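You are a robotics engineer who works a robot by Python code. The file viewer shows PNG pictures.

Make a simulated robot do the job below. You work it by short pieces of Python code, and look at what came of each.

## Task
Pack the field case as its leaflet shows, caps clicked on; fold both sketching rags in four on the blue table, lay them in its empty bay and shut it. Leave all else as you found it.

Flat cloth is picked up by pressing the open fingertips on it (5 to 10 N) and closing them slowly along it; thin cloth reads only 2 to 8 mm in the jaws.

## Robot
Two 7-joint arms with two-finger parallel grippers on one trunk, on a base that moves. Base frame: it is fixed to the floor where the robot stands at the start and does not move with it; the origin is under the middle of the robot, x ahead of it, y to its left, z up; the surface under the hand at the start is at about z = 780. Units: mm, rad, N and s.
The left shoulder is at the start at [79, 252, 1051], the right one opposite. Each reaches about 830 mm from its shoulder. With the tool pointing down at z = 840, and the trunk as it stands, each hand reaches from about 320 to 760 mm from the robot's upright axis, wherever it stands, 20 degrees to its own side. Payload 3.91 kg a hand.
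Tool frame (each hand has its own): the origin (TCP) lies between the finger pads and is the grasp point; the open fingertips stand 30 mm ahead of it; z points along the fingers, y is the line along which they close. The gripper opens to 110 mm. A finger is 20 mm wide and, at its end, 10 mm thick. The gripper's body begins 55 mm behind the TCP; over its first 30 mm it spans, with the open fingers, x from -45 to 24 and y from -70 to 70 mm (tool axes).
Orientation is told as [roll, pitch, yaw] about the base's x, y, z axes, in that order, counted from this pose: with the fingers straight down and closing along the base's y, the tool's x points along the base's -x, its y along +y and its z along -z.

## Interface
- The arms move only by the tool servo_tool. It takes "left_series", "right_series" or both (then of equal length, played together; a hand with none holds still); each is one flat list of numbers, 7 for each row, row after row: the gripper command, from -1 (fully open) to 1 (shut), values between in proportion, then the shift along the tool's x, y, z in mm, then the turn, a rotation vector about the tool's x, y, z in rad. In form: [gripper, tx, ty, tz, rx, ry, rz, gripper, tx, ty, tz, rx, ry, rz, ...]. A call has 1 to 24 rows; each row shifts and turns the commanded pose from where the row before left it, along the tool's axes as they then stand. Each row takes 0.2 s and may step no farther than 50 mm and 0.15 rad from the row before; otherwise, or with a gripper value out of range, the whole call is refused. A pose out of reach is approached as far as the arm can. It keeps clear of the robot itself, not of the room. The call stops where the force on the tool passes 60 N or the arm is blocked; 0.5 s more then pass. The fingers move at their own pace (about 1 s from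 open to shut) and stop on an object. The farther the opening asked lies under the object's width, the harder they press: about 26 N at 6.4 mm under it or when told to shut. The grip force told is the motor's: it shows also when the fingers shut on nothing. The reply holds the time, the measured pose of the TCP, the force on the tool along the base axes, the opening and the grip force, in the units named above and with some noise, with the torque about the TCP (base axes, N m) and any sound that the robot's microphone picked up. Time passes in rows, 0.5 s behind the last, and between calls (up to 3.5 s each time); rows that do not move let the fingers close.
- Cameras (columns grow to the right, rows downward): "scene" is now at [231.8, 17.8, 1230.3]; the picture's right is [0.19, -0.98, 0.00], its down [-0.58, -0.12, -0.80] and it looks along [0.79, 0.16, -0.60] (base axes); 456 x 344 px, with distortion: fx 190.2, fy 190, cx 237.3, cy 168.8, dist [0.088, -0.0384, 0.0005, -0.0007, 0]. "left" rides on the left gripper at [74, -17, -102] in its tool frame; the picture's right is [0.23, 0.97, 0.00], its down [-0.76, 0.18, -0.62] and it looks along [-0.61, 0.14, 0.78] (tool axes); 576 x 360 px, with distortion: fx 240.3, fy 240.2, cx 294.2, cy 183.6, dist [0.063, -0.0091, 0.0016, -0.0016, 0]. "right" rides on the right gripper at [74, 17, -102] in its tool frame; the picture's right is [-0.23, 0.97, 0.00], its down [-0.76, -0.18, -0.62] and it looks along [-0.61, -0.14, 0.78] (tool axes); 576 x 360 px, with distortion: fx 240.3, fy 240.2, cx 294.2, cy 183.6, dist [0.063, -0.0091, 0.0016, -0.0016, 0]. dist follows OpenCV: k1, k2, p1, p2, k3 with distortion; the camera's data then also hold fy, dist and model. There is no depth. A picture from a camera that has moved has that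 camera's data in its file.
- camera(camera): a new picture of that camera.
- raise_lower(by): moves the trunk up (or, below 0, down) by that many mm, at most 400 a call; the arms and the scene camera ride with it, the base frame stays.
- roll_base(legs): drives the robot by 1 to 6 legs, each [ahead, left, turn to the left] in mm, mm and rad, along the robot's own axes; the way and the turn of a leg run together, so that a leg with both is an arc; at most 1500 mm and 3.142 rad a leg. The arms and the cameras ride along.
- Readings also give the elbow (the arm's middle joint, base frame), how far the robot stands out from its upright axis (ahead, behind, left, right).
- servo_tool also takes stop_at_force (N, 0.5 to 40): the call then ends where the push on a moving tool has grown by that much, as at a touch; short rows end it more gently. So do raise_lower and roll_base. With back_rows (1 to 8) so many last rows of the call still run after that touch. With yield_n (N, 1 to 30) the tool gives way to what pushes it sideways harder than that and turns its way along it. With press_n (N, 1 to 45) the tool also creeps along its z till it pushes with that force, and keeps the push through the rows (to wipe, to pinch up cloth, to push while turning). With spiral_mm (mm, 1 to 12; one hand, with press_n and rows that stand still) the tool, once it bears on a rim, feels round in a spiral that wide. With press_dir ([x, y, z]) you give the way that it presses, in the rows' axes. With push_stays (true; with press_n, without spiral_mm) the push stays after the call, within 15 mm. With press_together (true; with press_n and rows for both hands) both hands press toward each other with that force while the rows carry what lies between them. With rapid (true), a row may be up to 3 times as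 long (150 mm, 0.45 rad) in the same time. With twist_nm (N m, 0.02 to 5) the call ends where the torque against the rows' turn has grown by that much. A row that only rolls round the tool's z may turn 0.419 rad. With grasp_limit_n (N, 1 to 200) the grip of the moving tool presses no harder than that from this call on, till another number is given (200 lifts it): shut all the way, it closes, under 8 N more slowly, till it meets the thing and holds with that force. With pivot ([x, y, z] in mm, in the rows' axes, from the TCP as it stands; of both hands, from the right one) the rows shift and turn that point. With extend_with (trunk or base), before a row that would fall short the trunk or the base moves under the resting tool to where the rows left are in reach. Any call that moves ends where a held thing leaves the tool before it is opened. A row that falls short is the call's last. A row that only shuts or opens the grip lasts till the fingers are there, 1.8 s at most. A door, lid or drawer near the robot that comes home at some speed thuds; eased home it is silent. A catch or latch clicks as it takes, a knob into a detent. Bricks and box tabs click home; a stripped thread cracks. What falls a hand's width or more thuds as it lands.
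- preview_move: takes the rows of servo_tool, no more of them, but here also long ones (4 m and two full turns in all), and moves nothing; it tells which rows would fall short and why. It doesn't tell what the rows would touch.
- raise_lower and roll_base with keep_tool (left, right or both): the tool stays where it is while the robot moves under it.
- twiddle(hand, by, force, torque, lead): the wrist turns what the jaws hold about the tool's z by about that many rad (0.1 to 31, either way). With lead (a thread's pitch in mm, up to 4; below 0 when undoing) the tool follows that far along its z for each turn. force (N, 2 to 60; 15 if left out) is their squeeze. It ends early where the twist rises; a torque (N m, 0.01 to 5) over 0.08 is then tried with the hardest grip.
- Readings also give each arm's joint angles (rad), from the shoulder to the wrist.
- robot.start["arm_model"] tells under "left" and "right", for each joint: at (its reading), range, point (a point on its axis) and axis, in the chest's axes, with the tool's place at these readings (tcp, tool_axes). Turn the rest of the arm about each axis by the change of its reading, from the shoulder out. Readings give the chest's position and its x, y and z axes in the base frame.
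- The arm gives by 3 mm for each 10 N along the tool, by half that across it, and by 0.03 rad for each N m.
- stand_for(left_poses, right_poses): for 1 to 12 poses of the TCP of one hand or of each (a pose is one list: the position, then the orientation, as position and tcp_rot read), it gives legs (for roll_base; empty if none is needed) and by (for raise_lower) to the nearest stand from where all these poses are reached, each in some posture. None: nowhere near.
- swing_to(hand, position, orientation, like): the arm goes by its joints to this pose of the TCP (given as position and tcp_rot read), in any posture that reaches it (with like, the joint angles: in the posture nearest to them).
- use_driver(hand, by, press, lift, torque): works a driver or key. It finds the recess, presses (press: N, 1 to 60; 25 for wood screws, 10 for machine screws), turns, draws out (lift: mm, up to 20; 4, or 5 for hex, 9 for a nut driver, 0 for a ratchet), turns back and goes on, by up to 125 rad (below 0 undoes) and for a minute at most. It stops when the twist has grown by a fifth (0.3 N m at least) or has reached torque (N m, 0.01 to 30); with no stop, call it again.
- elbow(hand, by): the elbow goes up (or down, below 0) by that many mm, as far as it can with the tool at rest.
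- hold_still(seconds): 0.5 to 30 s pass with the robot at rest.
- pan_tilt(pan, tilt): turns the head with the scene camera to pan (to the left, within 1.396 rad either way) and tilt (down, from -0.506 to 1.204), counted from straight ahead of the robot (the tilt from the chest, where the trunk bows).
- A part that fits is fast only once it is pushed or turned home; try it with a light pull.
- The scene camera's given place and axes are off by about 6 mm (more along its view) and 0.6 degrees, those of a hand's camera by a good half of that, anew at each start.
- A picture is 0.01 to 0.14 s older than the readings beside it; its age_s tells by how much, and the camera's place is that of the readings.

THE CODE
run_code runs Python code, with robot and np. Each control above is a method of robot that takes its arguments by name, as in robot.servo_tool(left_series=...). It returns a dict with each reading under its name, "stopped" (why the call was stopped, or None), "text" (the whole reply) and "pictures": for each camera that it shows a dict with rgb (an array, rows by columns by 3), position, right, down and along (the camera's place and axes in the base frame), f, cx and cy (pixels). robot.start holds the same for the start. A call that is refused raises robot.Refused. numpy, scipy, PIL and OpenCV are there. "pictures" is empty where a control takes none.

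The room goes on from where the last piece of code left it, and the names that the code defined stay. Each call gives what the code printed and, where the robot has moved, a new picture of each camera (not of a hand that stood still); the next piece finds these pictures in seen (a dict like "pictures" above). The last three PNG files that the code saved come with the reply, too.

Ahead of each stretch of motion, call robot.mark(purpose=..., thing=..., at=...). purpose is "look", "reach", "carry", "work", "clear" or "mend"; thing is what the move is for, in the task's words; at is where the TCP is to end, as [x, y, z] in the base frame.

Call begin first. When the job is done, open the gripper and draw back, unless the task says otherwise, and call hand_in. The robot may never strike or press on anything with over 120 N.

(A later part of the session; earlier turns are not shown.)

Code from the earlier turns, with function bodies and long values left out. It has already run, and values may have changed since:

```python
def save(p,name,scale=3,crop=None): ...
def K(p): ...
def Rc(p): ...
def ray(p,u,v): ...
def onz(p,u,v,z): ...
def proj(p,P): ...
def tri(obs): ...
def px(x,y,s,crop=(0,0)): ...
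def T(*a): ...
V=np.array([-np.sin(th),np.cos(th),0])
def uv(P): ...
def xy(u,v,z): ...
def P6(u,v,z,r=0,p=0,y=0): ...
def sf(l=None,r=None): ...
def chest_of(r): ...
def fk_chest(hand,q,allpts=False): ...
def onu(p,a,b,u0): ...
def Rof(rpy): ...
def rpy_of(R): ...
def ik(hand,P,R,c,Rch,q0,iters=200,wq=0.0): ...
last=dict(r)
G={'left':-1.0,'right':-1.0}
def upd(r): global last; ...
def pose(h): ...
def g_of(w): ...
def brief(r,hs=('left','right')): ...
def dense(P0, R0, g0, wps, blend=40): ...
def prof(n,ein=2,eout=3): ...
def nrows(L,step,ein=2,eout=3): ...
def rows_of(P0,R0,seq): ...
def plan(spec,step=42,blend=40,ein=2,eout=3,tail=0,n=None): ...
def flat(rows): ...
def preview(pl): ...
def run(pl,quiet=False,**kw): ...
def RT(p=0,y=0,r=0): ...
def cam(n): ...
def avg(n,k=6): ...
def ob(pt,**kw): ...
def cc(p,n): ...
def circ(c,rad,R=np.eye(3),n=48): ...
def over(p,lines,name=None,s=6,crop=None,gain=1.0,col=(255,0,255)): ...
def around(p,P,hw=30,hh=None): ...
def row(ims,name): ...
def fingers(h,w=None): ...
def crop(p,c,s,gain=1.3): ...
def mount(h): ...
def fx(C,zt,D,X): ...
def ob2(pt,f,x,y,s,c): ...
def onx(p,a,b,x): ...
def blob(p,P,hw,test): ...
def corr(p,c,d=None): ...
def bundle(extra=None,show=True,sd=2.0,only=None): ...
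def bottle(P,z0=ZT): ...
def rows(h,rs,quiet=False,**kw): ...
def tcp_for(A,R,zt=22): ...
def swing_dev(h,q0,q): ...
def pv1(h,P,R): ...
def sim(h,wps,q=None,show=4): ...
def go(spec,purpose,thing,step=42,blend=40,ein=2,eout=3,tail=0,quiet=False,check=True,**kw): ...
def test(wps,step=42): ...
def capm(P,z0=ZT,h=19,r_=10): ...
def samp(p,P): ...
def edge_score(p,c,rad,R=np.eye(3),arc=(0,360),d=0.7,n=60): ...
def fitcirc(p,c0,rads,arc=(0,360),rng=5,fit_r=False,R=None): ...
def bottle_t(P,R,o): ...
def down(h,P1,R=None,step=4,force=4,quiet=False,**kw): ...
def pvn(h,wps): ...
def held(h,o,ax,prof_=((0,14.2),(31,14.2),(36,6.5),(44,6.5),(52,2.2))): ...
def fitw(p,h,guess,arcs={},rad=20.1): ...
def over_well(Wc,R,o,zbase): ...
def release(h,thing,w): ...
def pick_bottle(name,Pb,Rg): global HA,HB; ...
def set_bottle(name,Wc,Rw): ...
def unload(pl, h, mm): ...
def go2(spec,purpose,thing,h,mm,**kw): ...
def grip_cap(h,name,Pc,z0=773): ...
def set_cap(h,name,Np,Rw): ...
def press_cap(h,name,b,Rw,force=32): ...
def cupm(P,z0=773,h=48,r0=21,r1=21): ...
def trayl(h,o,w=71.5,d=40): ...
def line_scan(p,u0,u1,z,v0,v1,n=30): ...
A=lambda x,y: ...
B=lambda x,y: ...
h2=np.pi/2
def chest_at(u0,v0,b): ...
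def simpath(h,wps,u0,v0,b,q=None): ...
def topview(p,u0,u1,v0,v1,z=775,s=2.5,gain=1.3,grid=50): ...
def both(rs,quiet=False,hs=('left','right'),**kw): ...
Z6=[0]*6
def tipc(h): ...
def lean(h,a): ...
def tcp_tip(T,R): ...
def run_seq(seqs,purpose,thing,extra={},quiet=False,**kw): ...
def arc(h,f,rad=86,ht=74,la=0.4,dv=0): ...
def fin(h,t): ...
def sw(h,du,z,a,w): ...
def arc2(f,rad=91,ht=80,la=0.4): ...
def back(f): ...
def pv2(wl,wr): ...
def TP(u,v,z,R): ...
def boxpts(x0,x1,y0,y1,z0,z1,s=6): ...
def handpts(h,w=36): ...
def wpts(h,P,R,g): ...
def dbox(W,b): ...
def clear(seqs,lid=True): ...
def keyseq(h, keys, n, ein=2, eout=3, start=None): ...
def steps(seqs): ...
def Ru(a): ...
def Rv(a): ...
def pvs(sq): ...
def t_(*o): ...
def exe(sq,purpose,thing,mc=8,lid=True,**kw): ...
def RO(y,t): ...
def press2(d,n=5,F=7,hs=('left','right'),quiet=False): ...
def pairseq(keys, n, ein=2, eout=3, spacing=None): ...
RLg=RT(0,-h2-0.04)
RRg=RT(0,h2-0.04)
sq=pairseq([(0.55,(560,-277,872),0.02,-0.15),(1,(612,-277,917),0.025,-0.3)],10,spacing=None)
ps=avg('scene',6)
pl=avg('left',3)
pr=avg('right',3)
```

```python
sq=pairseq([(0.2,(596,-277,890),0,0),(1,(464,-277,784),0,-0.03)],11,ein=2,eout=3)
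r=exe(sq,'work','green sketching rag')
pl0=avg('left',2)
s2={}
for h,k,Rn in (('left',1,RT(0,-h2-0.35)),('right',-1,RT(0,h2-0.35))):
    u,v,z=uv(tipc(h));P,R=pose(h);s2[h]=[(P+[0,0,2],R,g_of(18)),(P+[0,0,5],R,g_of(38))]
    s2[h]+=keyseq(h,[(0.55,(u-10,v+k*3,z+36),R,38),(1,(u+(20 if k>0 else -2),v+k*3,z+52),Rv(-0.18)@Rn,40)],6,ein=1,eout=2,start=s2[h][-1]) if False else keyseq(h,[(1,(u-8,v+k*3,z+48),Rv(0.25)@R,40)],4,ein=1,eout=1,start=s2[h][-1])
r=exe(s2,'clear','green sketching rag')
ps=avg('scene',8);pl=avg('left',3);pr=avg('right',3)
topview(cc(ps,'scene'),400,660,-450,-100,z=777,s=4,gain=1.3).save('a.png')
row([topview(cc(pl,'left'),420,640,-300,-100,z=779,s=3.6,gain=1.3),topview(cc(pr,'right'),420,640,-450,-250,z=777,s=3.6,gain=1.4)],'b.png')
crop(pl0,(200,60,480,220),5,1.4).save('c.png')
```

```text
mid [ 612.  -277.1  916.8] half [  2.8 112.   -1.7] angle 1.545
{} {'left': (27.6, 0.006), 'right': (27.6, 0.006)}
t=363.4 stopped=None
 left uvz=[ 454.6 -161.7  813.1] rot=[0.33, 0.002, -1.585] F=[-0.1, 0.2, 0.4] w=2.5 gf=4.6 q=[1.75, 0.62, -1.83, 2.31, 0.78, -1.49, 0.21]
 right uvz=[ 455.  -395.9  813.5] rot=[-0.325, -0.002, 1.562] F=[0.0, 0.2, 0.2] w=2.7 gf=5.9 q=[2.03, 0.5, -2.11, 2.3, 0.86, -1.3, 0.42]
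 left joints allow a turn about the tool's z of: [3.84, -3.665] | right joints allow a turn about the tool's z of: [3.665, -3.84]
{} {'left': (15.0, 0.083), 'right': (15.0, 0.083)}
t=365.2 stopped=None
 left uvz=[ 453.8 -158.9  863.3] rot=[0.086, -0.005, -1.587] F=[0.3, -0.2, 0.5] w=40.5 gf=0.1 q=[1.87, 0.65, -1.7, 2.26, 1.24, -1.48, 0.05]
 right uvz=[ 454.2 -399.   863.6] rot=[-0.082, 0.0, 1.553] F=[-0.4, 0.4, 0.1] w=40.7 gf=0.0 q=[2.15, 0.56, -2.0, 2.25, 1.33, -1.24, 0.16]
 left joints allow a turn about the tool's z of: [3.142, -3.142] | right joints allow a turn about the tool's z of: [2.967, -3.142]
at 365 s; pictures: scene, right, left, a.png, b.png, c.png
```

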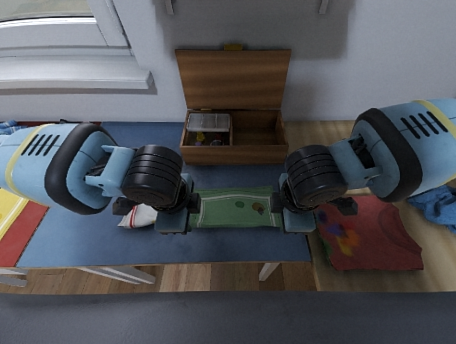

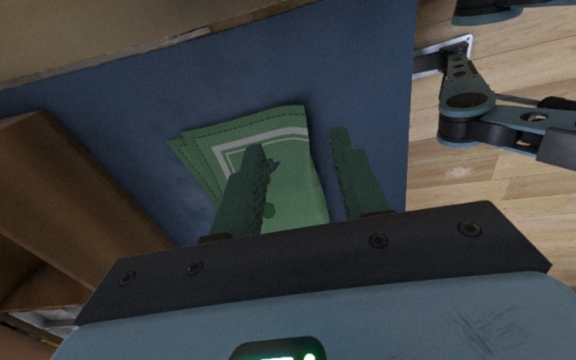

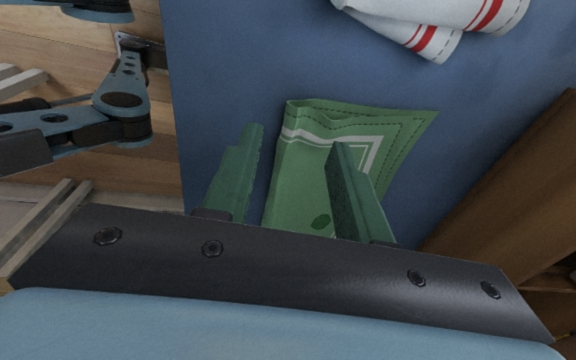

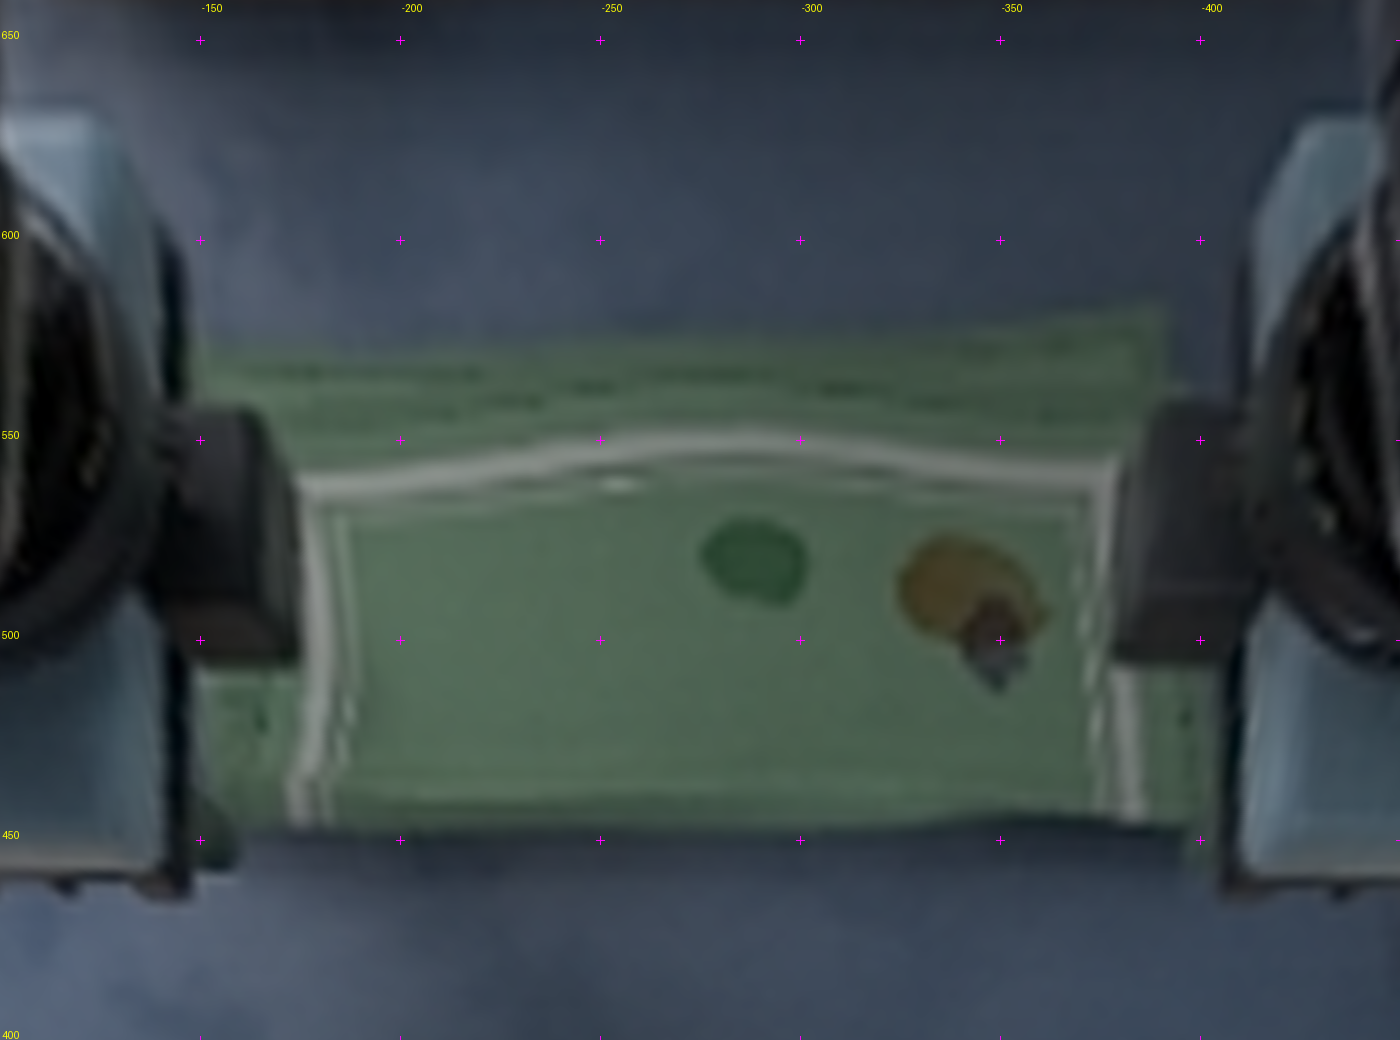

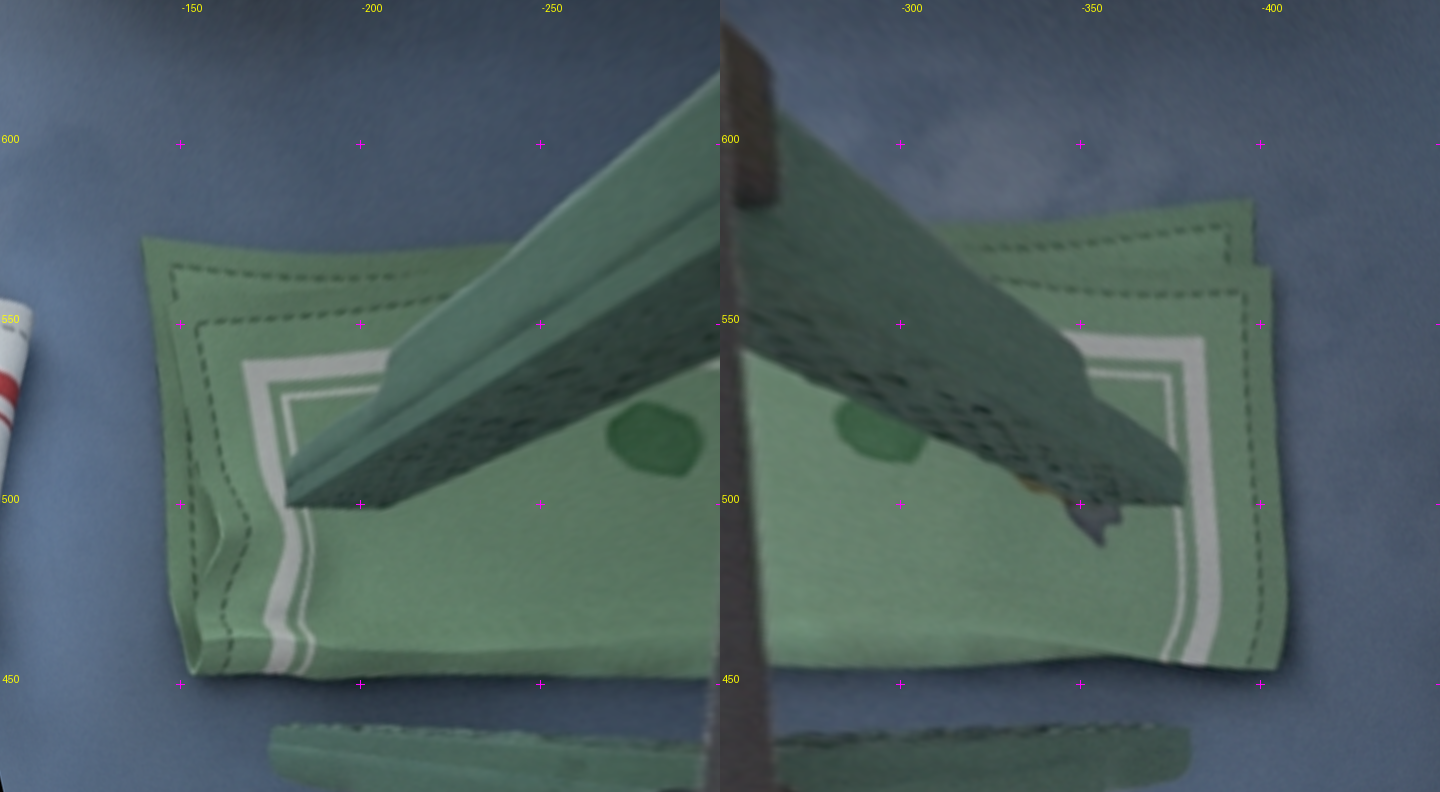

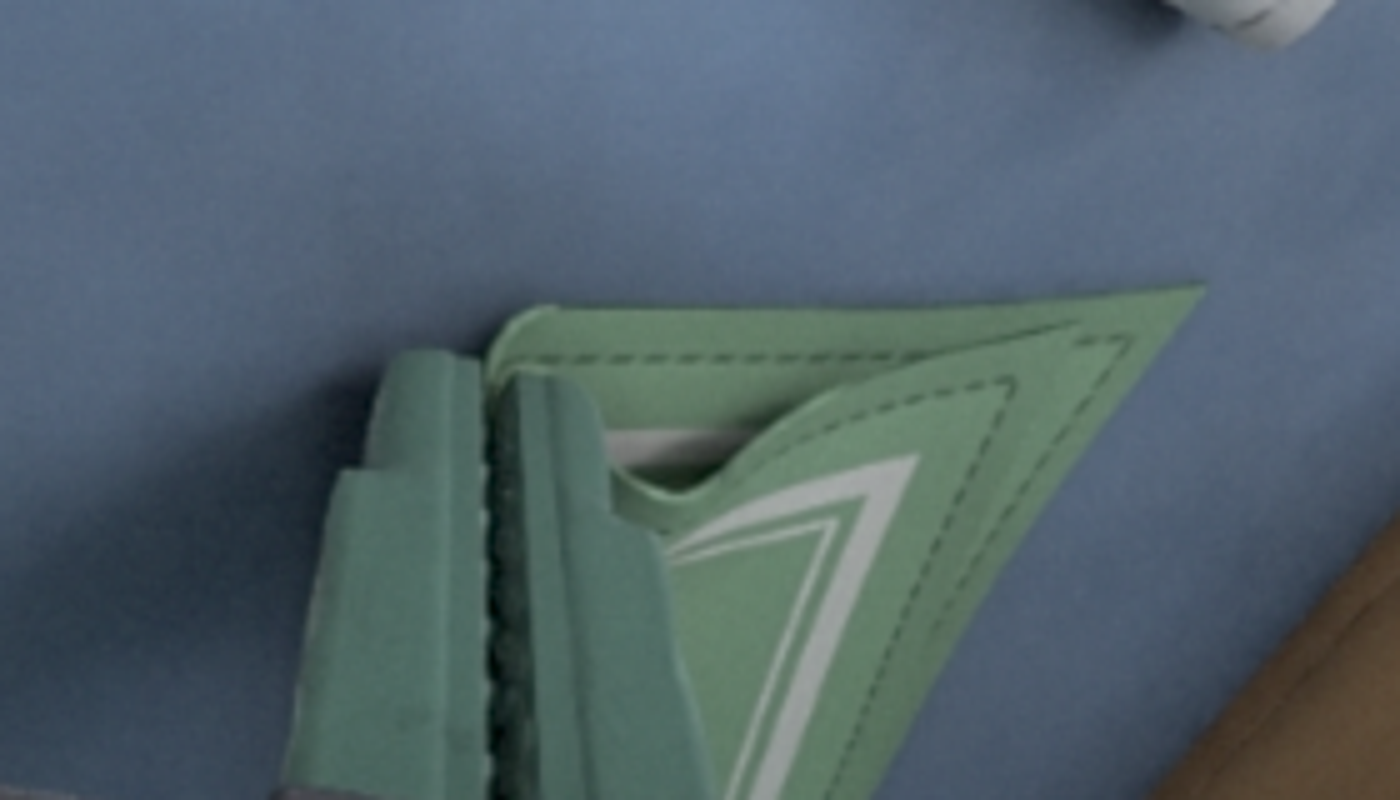

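```python
yw=0.04
RFar=RO(-np.pi+yw,0.1);RNear=RO(yw,0.12)
sq={'left':keyseq('left',[(0.5,(540,-195,828),RO(-2.4,0.06),48),(0.88,(568,-262,810),RFar,48),(1,(568,-266,796),None,48)],17,ein=2,eout=3),
    'right':keyseq('right',[(0.5,(458,-355,828),RO(0.75,0.08),48),(0.88,(471,-287,810),RNear,48),(1,(472,-284,796),None,48)],17,ein=2,eout=3)}
r=exe(sq,'reach','green sketching rag')
pl=avg('left',5);pr=avg('right',5)
topview(cc(pl,'left'),490,630,-420,-110,z=778.5,s=4.8,gain=1.4).save('a.png');topview(cc(pr,'right'),420,580,-440,-130,z=777,s=4.8,gain=1.5).save('b.png')
```

```text
{'front': (43.5, 16, 'left'), 'leftpart': (43.5, 16, 'left'), 'hands': (30.1, 16)} {'left': (17.3, 0.128), 'right': (16.6, 0.129)}
t=368.9 stopped=None
 left uvz=[ 570.9 -265.   824.2] rot=[-0.007, -0.103, -3.104] F=[0.4, -0.3, 0.3] w=46.6 gf=0.1 q=[1.85, 0.22, -1.7, 1.46, 1.51, -1.42, -1.85]
 right uvz=[ 468.2 -284.2  825.4] rot=[0.0, -0.119, 0.047] F=[-0.6, 0.0, 0.0] w=46.8 gf=0.0 q=[1.92, 0.23, -1.86, 1.96, 1.23, -1.35, 1.75]
 left joints allow a turn about the tool's z of: [1.047, -4.887] | right joints allow a turn about the tool's z of: [1.571, -4.887]
at 369 s; pictures: scene, right, left, a.png, b.png
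```

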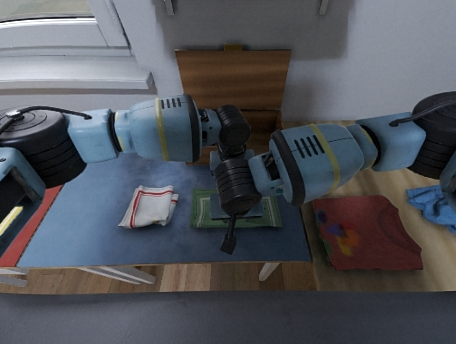

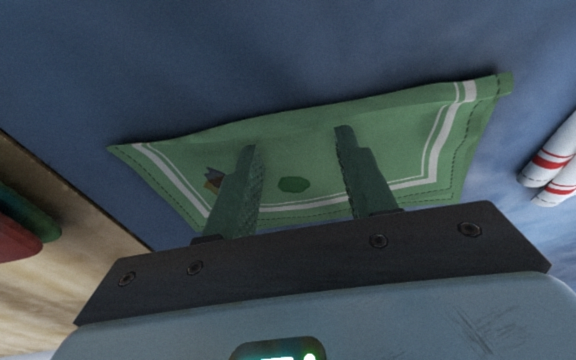

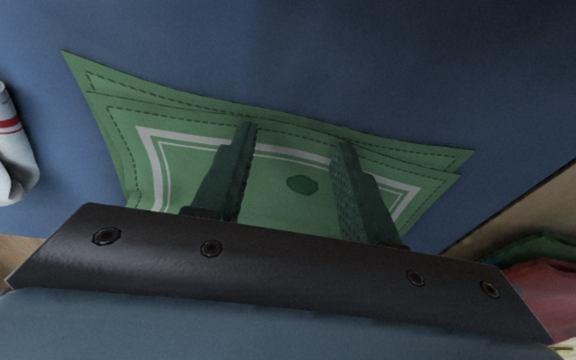

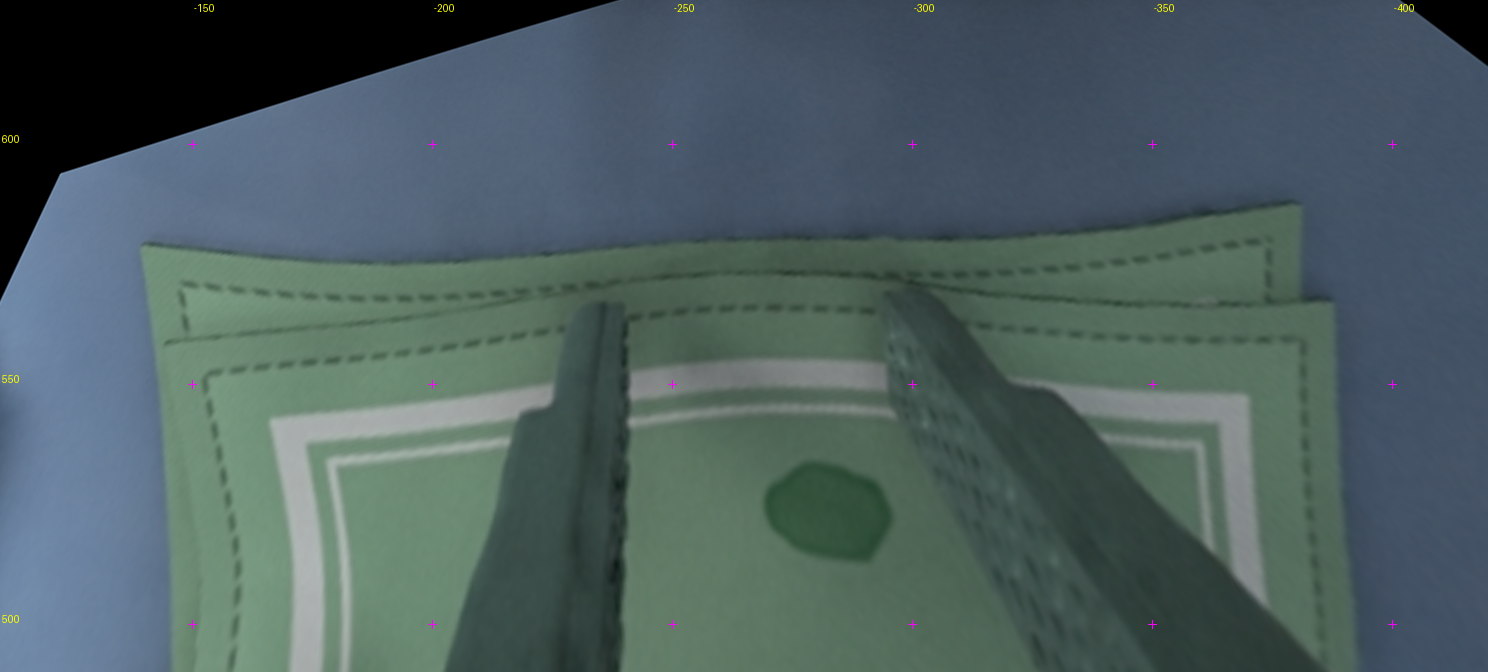

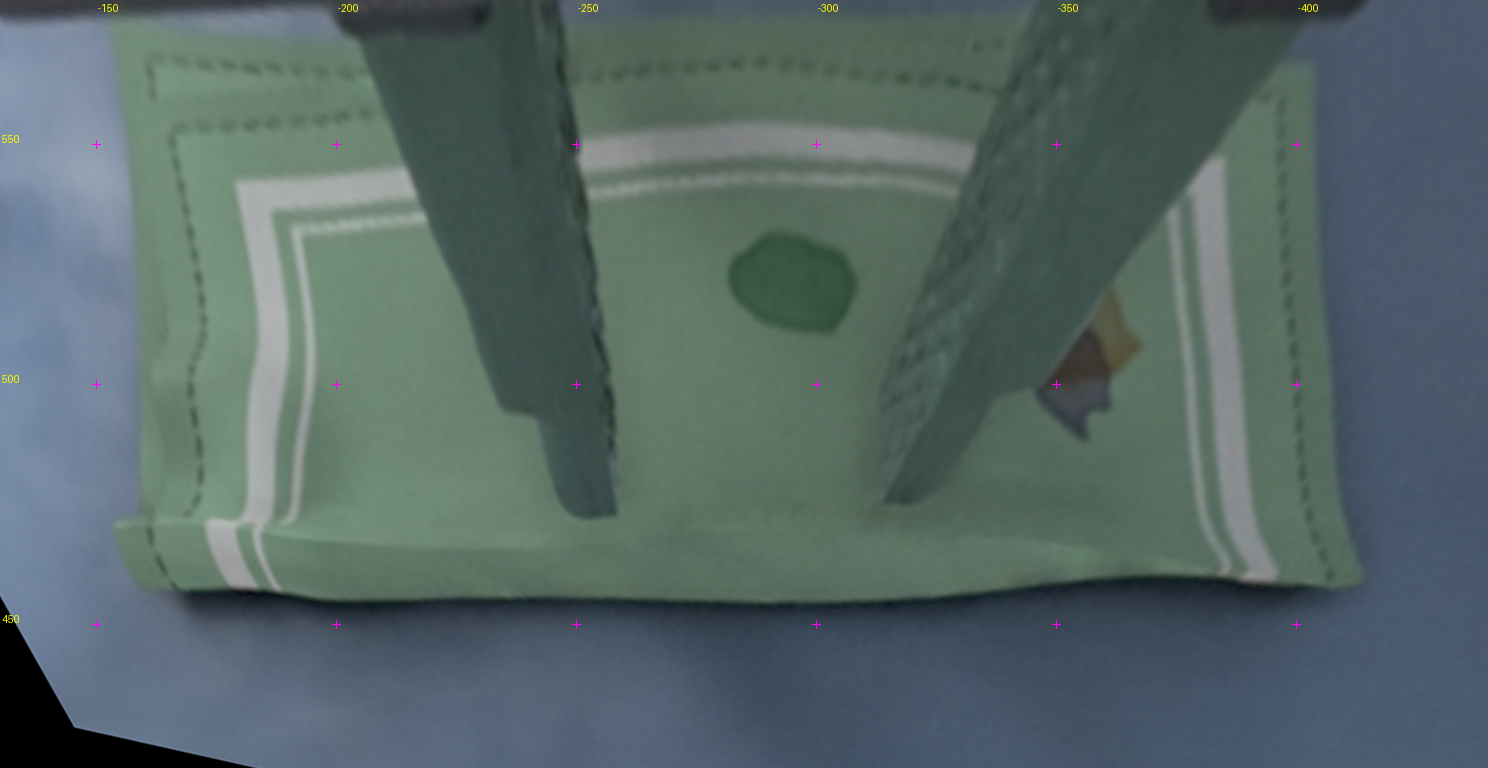

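```python
robot.mark(purpose='work',thing='green sketching rag',at=[float(a) for a in pose('left')[0]-[0,0,16]])
r=press2({'left':(5,1.5,-7),'right':(0,-2,-8)})
r=both([[g_of(w)]+Z6 for w in(42,36,30,24,18,12,4)],press_n=7)
print(uv(tipc('left')),uv(tipc('right')))
pl=avg('left',5);pr=avg('right',4)
topview(cc(pl,'left'),490,630,-420,-110,z=778.5,s=4.8,gain=1.4).save('a.png');topview(cc(pr,'right'),420,580,-440,-130,z=777,s=4.8,gain=1.5).save('b.png')
crop(pl,(255,105,340,170),14,1.7).save('c.png')
```

```text
t=370.2 stopped=None
 left uvz=[ 574.8 -264.2  807.4] rot=[-0.007, -0.101, -3.102] F=[0.4, 0.5, 6.6] w=46.6 gf=0.1 q=[1.82, 0.2, -1.71, 1.41, 1.49, -1.4, -1.88]
 right uvz=[ 469.1 -285.7  807.2] rot=[-0.002, -0.12, 0.048] F=[-1.0, -0.2, 4.6] w=46.6 gf=0.1 q=[1.89, 0.23, -1.88, 1.93, 1.19, -1.32, 1.74]
 left joints allow a turn about the tool's z of: [1.047, -4.887] | right joints allow a turn about the tool's z of: [1.745, -4.887]
[array([ 571.8, -264.1,  777.6]), array([ 472.7, -285.6,  777.4])]
t=373.6 stopped=None
 left uvz=[ 574.2 -264.5  807.4] rot=[-0.005, -0.103, -3.104] F=[0.3, -0.5, 6.6] w=8.8 gf=20.4 q=[1.82, 0.2, -1.71, 1.42, 1.49, -1.4, -1.88]
 right uvz=[ 469.5 -285.3  807.3] rot=[0.002, -0.124, 0.047] F=[0.3, -0.1, 7.0] w=5.9 gf=6.6 q=[1.89, 0.23, -1.88, 1.93, 1.18, -1.33, 1.74]
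 left joints allow a turn about the tool's z of: [1.047, -4.887] | right joints allow a turn about the tool's z of: [1.745, -4.887]
[ 571.1 -264.4  777.6] [ 473.2 -285.1  777.5]
at 374 s; pictures: scene, right, left, a.png, b.png, c.png
```

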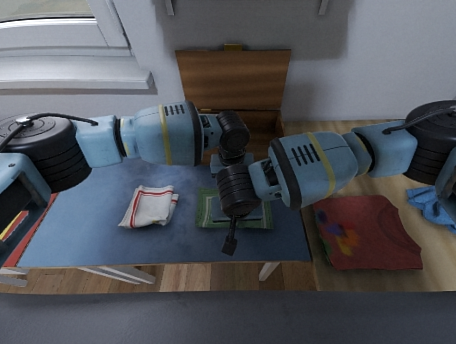

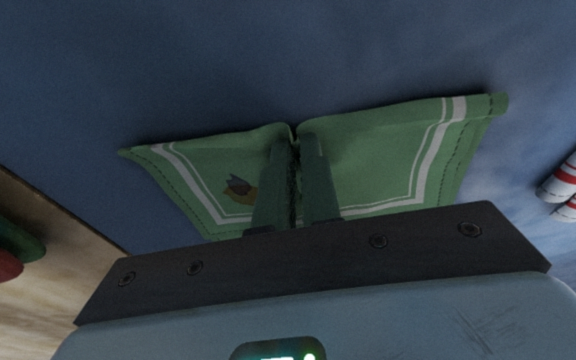

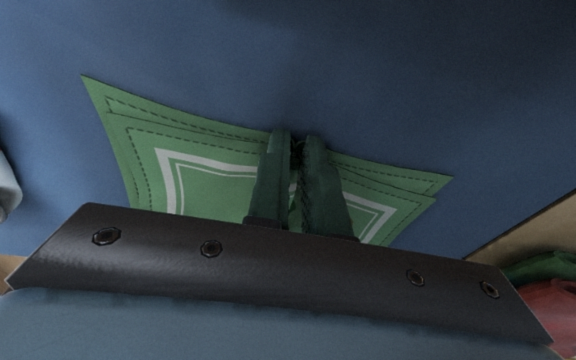

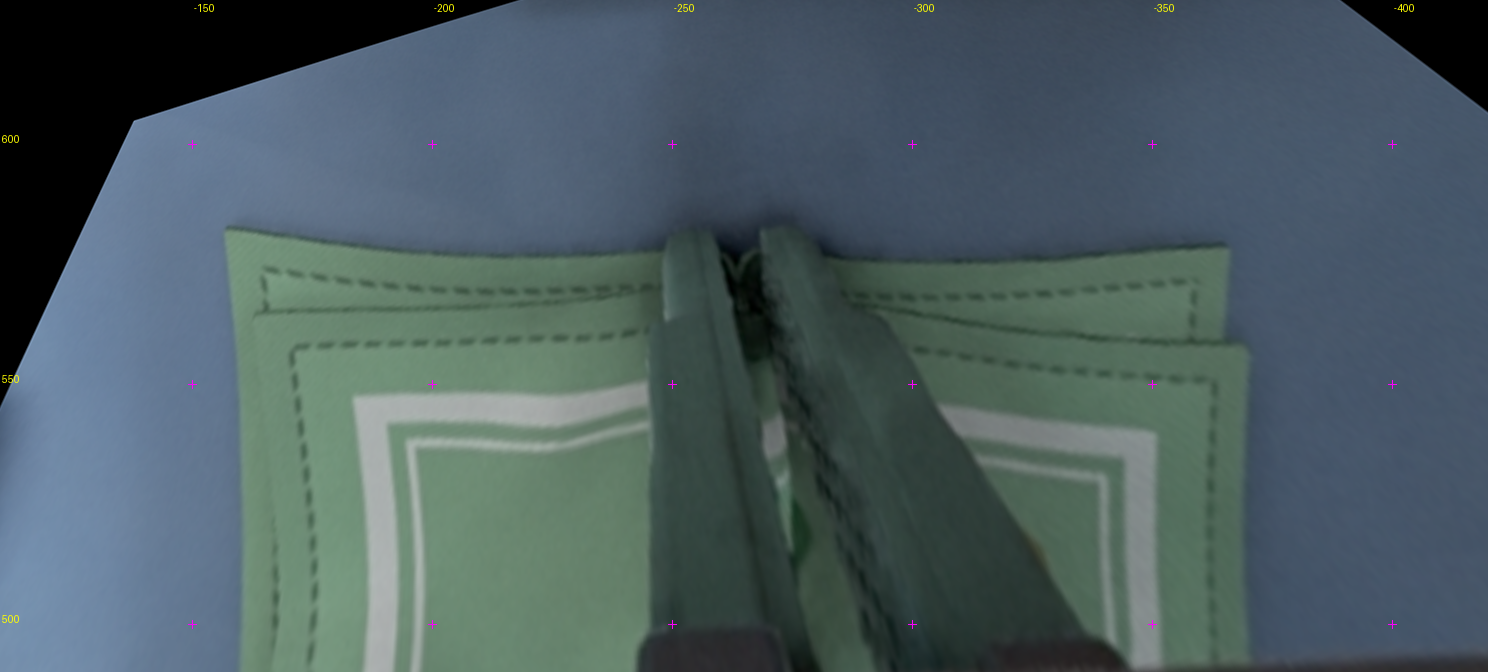

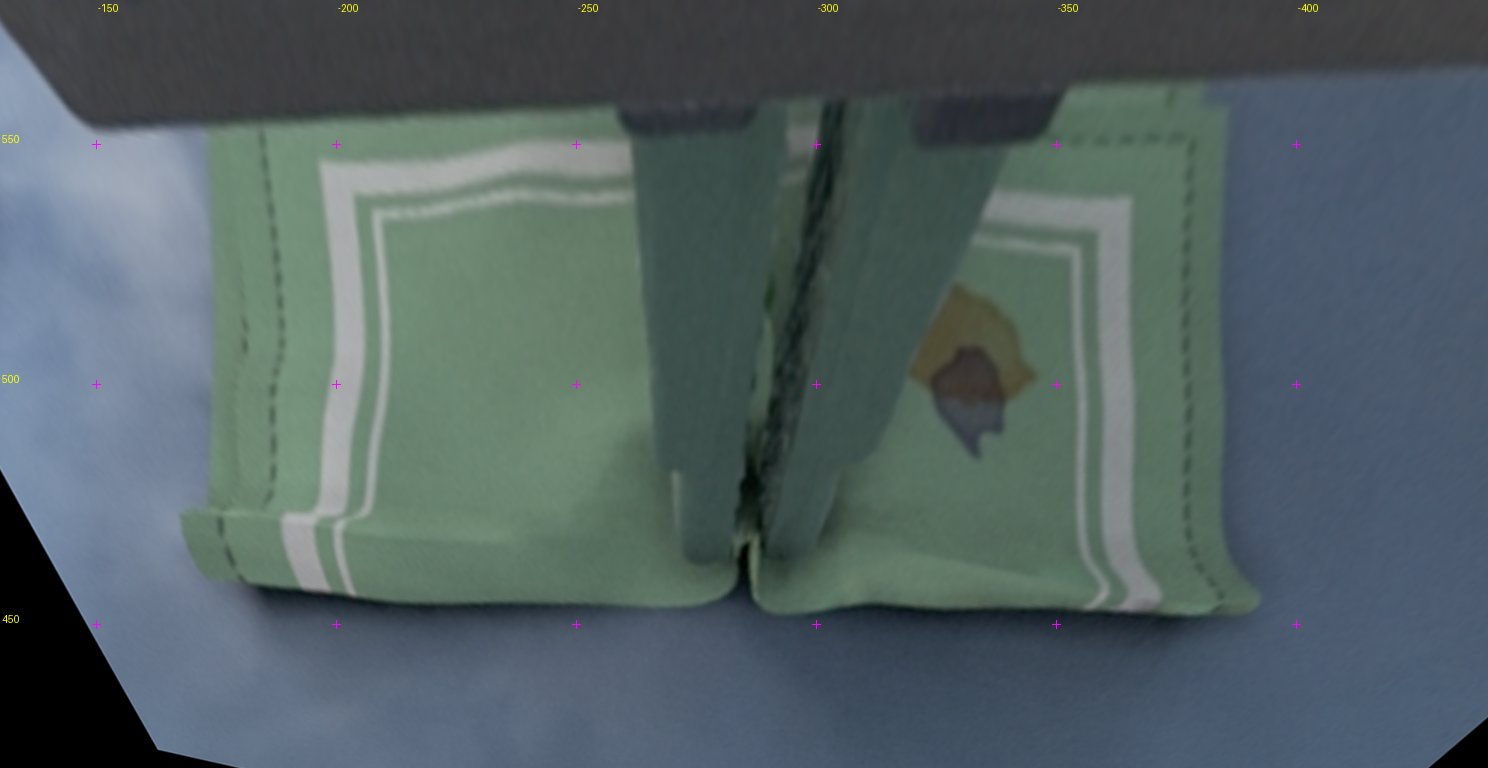

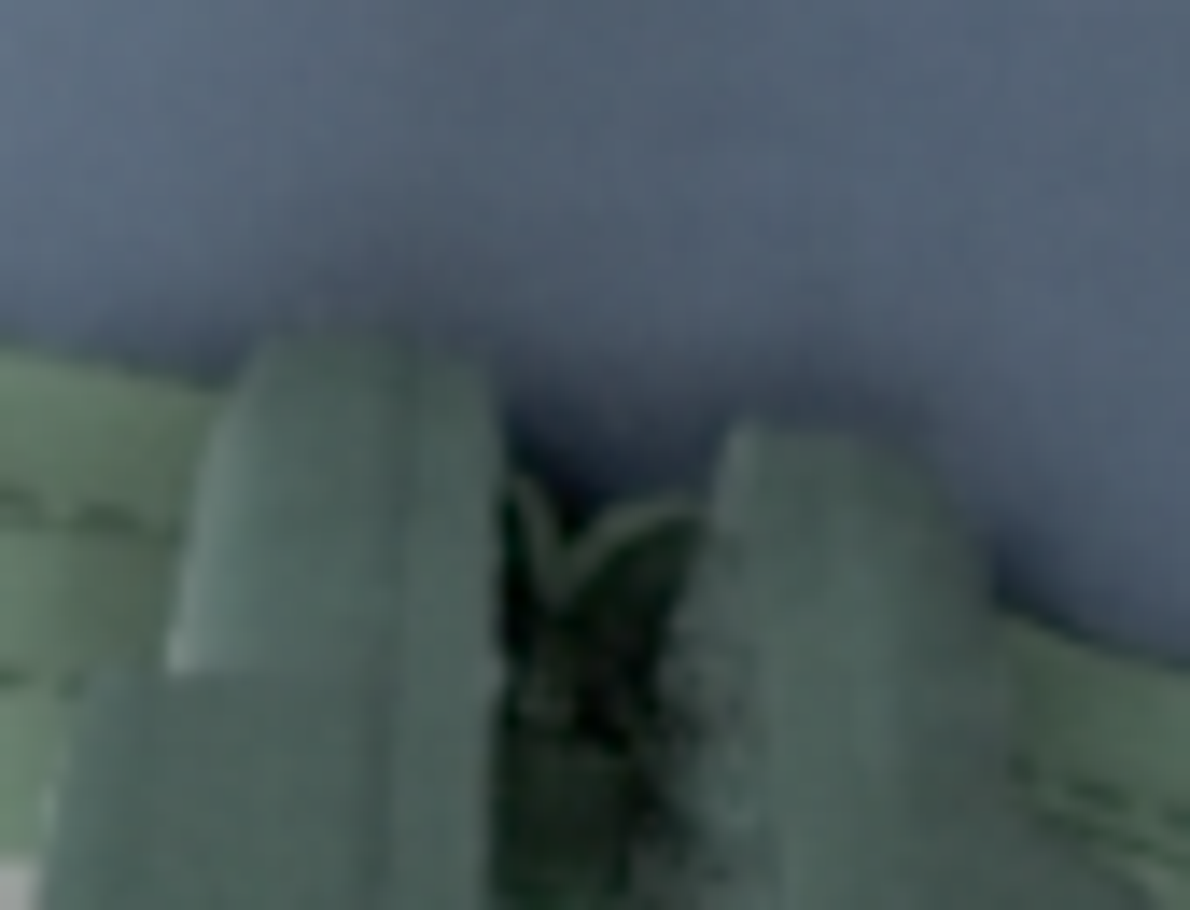

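```python
full=pairseq([(0.22,(524,-273,868),0.02,0),(0.36,(535,-276,912),0.2,-0.03),(1,(612,-300,918),h2-0.1,-0.3)],22,spacing=102)
print(clear(full),steps(full),pvs(full)[:100])
sq={h:s[:5] for h,s in full.items()}
r=exe(sq,'work','green sketching rag',extra={'left':3.5,'right':3.5})
pl=avg('left',4);pr=avg('right',3)
crop(pl,(150,30,450,230),4.5,1.6).save('a.png');crop(pr,(150,30,450,230),4.5,1.6).save('b.png')
```

```text
mid [ 521.6 -273.3  775.8] half [51.9  4.8 -1.7] angle 0.093
{'front': (np.float64(32.9), 0, 'left'), 'leftpart': (np.float64(33.0), 0, 'left'), 'shelf': (np.float64(27.4), 10, 'left'), 'hands': (np.float64(31.1), 21)} {'left': (np.float64(22.5), np.float64(0.124)), 'right': (np.float64(22.5), np.float64(0.124))} every row is in reach
{'front': (32.9, 0, 'left'), 'leftpart': (33.0, 0, 'left'), 'hands': (32.1, 4)} {'left': (22.5, 0.008), 'right': (22.5, 0.008)}
t=375.1 stopped=None
 left uvz=[ 576.  -263.1  894.7] rot=[-0.003, -0.103, -3.084] F=[0.1, -0.2, -0.1] w=9.2 gf=16.3 q=[1.94, 0.24, -1.61, 1.51, 1.58, -1.53, -1.82]
 right uvz=[ 472.2 -286.9  894.5] rot=[0.005, -0.121, 0.061] F=[0.0, 0.0, 0.0] w=5.2 gf=5.3 q=[2.03, 0.27, -1.74, 2.02, 1.37, -1.43, 1.71]
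 left joints allow a turn about the tool's z of: [1.047, -4.887] | right joints allow a turn about the tool's z of: [1.396, -4.712]
at 375 s; pictures: scene, right, left, a.png, b.png
```

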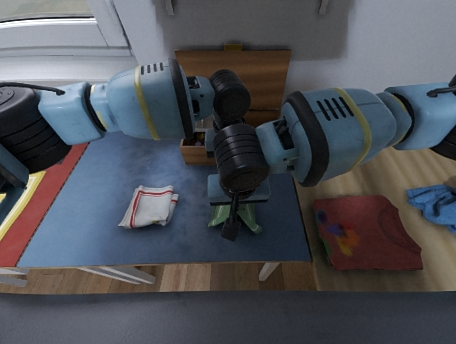

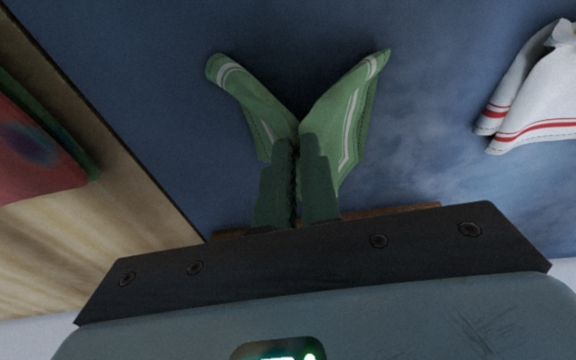

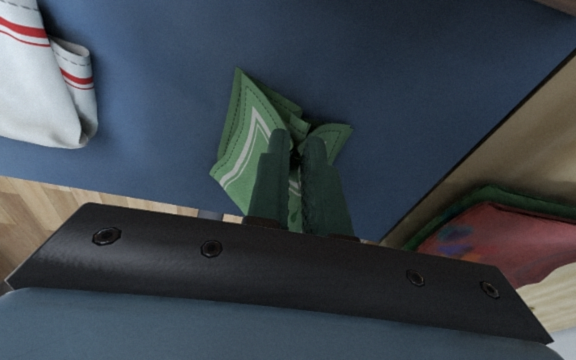

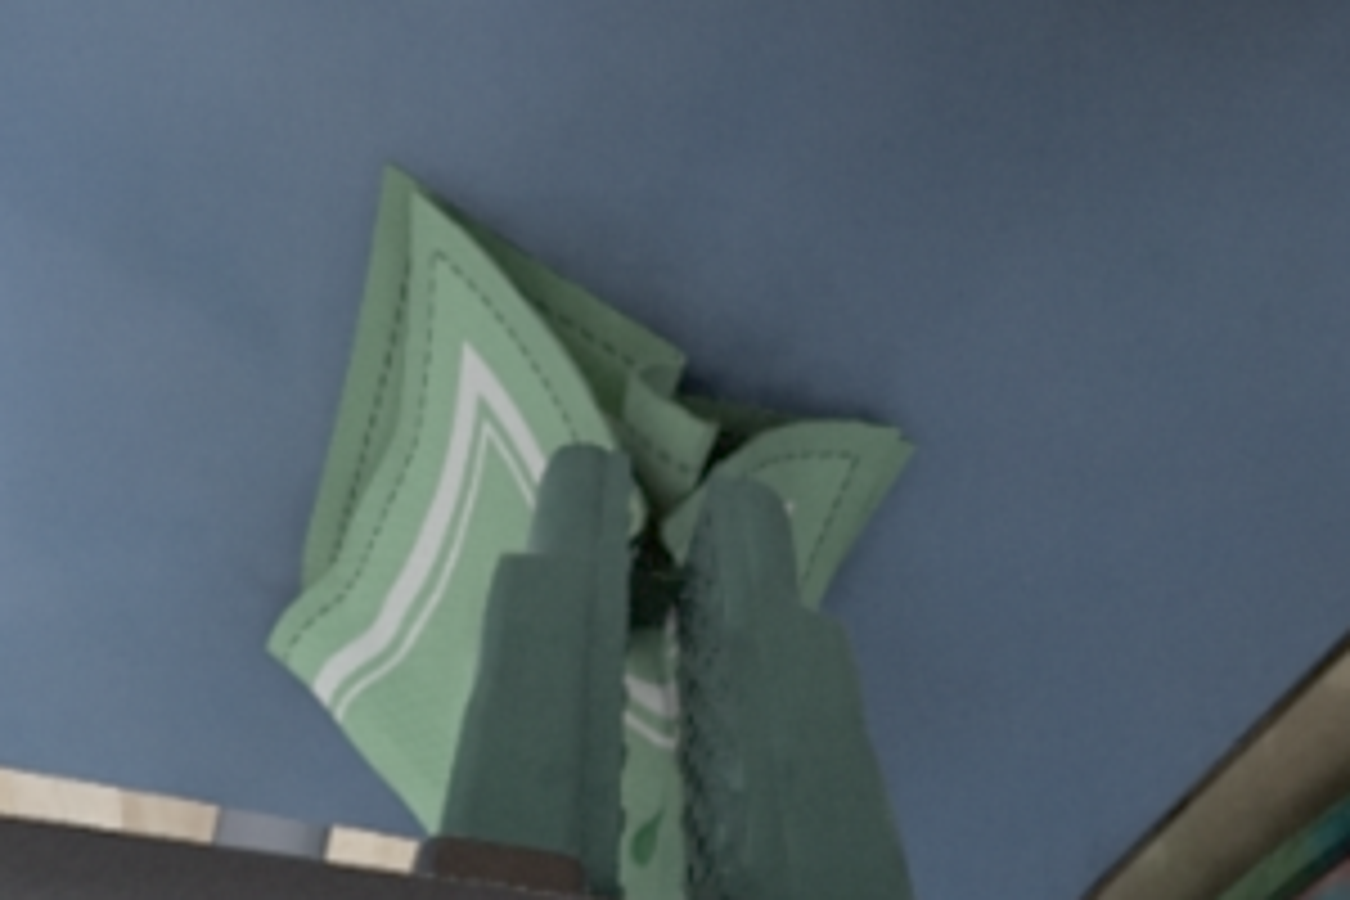

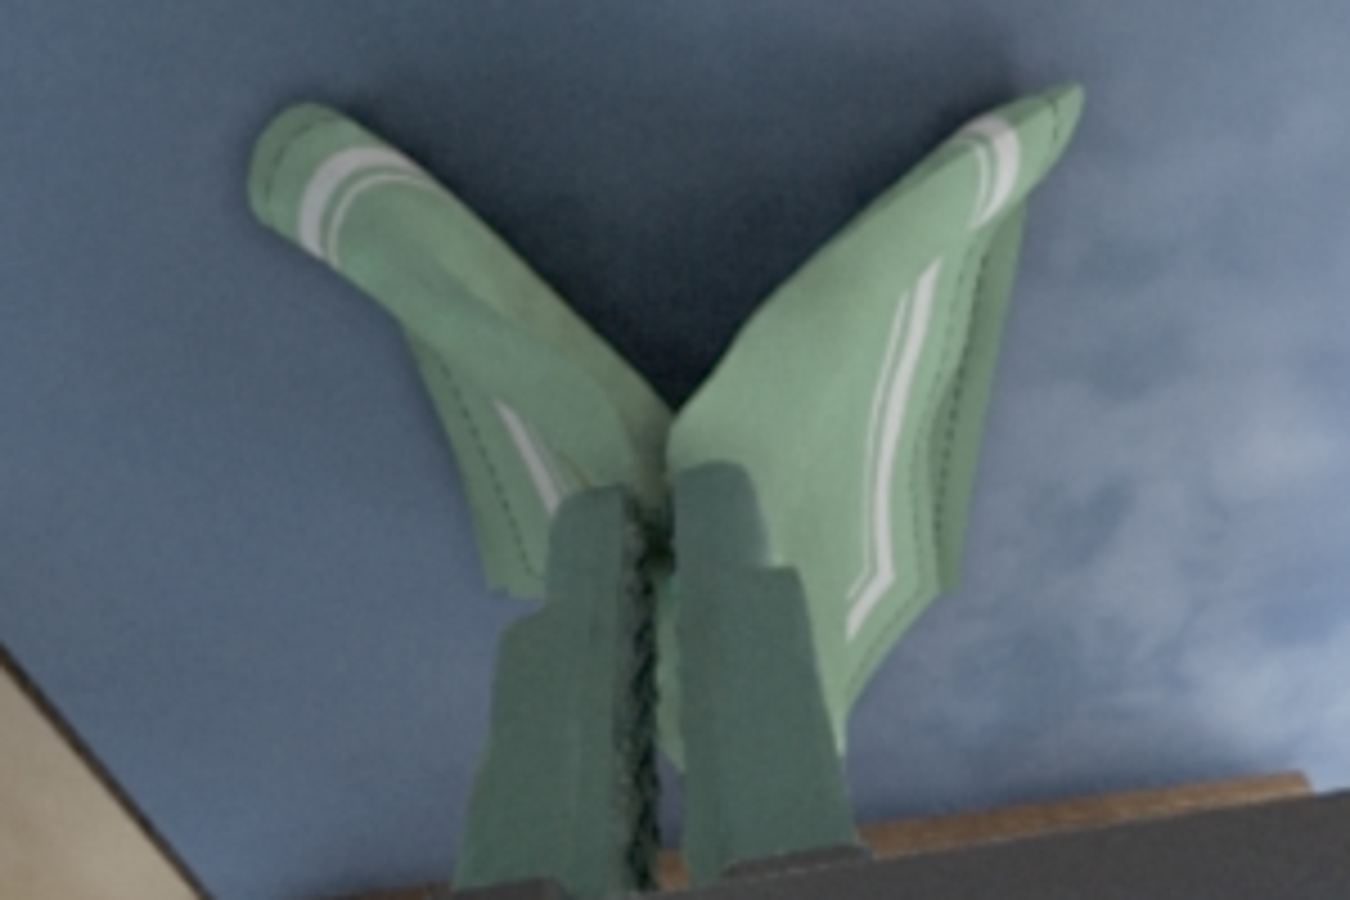

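```python
tl,tr=uv(tipc('left')),uv(tipc('right'))
sq={'left':keyseq('left',[(0.6,(566,-264,815),None,None),(1,(558,-264.5,797),RO(-np.pi+yw,0.14),None)],7,ein=1,eout=2),
    'right':keyseq('right',[(0.6,(474,-285.5,808),None,None),(1,(473,-285.3,781),RNear,None)],7,ein=1,eout=2)}
r=exe(sq,'mend','green sketching rag')
pl=avg('left',5);pr=avg('right',3)
topview(cc(pl,'left'),490,630,-420,-110,z=778.5,s=4.8,gain=1.5).save('a.png');crop(pl,(150,50,450,230),4.8,1.6).save('b.png');crop(pr,(100,50,520,250),3.5,1.6).save('c.png')
```

```text
{'front': (40.2, 6, 'left'), 'leftpart': (40.3, 6, 'left'), 'hands': (25.7, 6)} {'left': (17.0, 0.019), 'right': (18.4, 0.01)}
t=377.7 stopped=None
 left uvz=[ 562.7 -263.6  826.8] rot=[-0.005, -0.138, -3.1] F=[0.0, -0.5, 0.3] w=9.2 gf=16.5 q=[1.84, 0.23, -1.67, 1.47, 1.52, -1.45, -1.85]
 right uvz=[ 470.6 -285.   811.6] rot=[0.004, -0.121, 0.043] F=[0.4, 0.4, 4.1] w=5.2 gf=5.1 q=[1.9, 0.24, -1.87, 1.94, 1.2, -1.33, 1.74]
 left joints allow a turn about the tool's z of: [1.047, -2.618] | right joints allow a turn about the tool's z of: [1.745, -4.887]
at 378 s; pictures: scene, right, left, a.png, b.png, c.png
```

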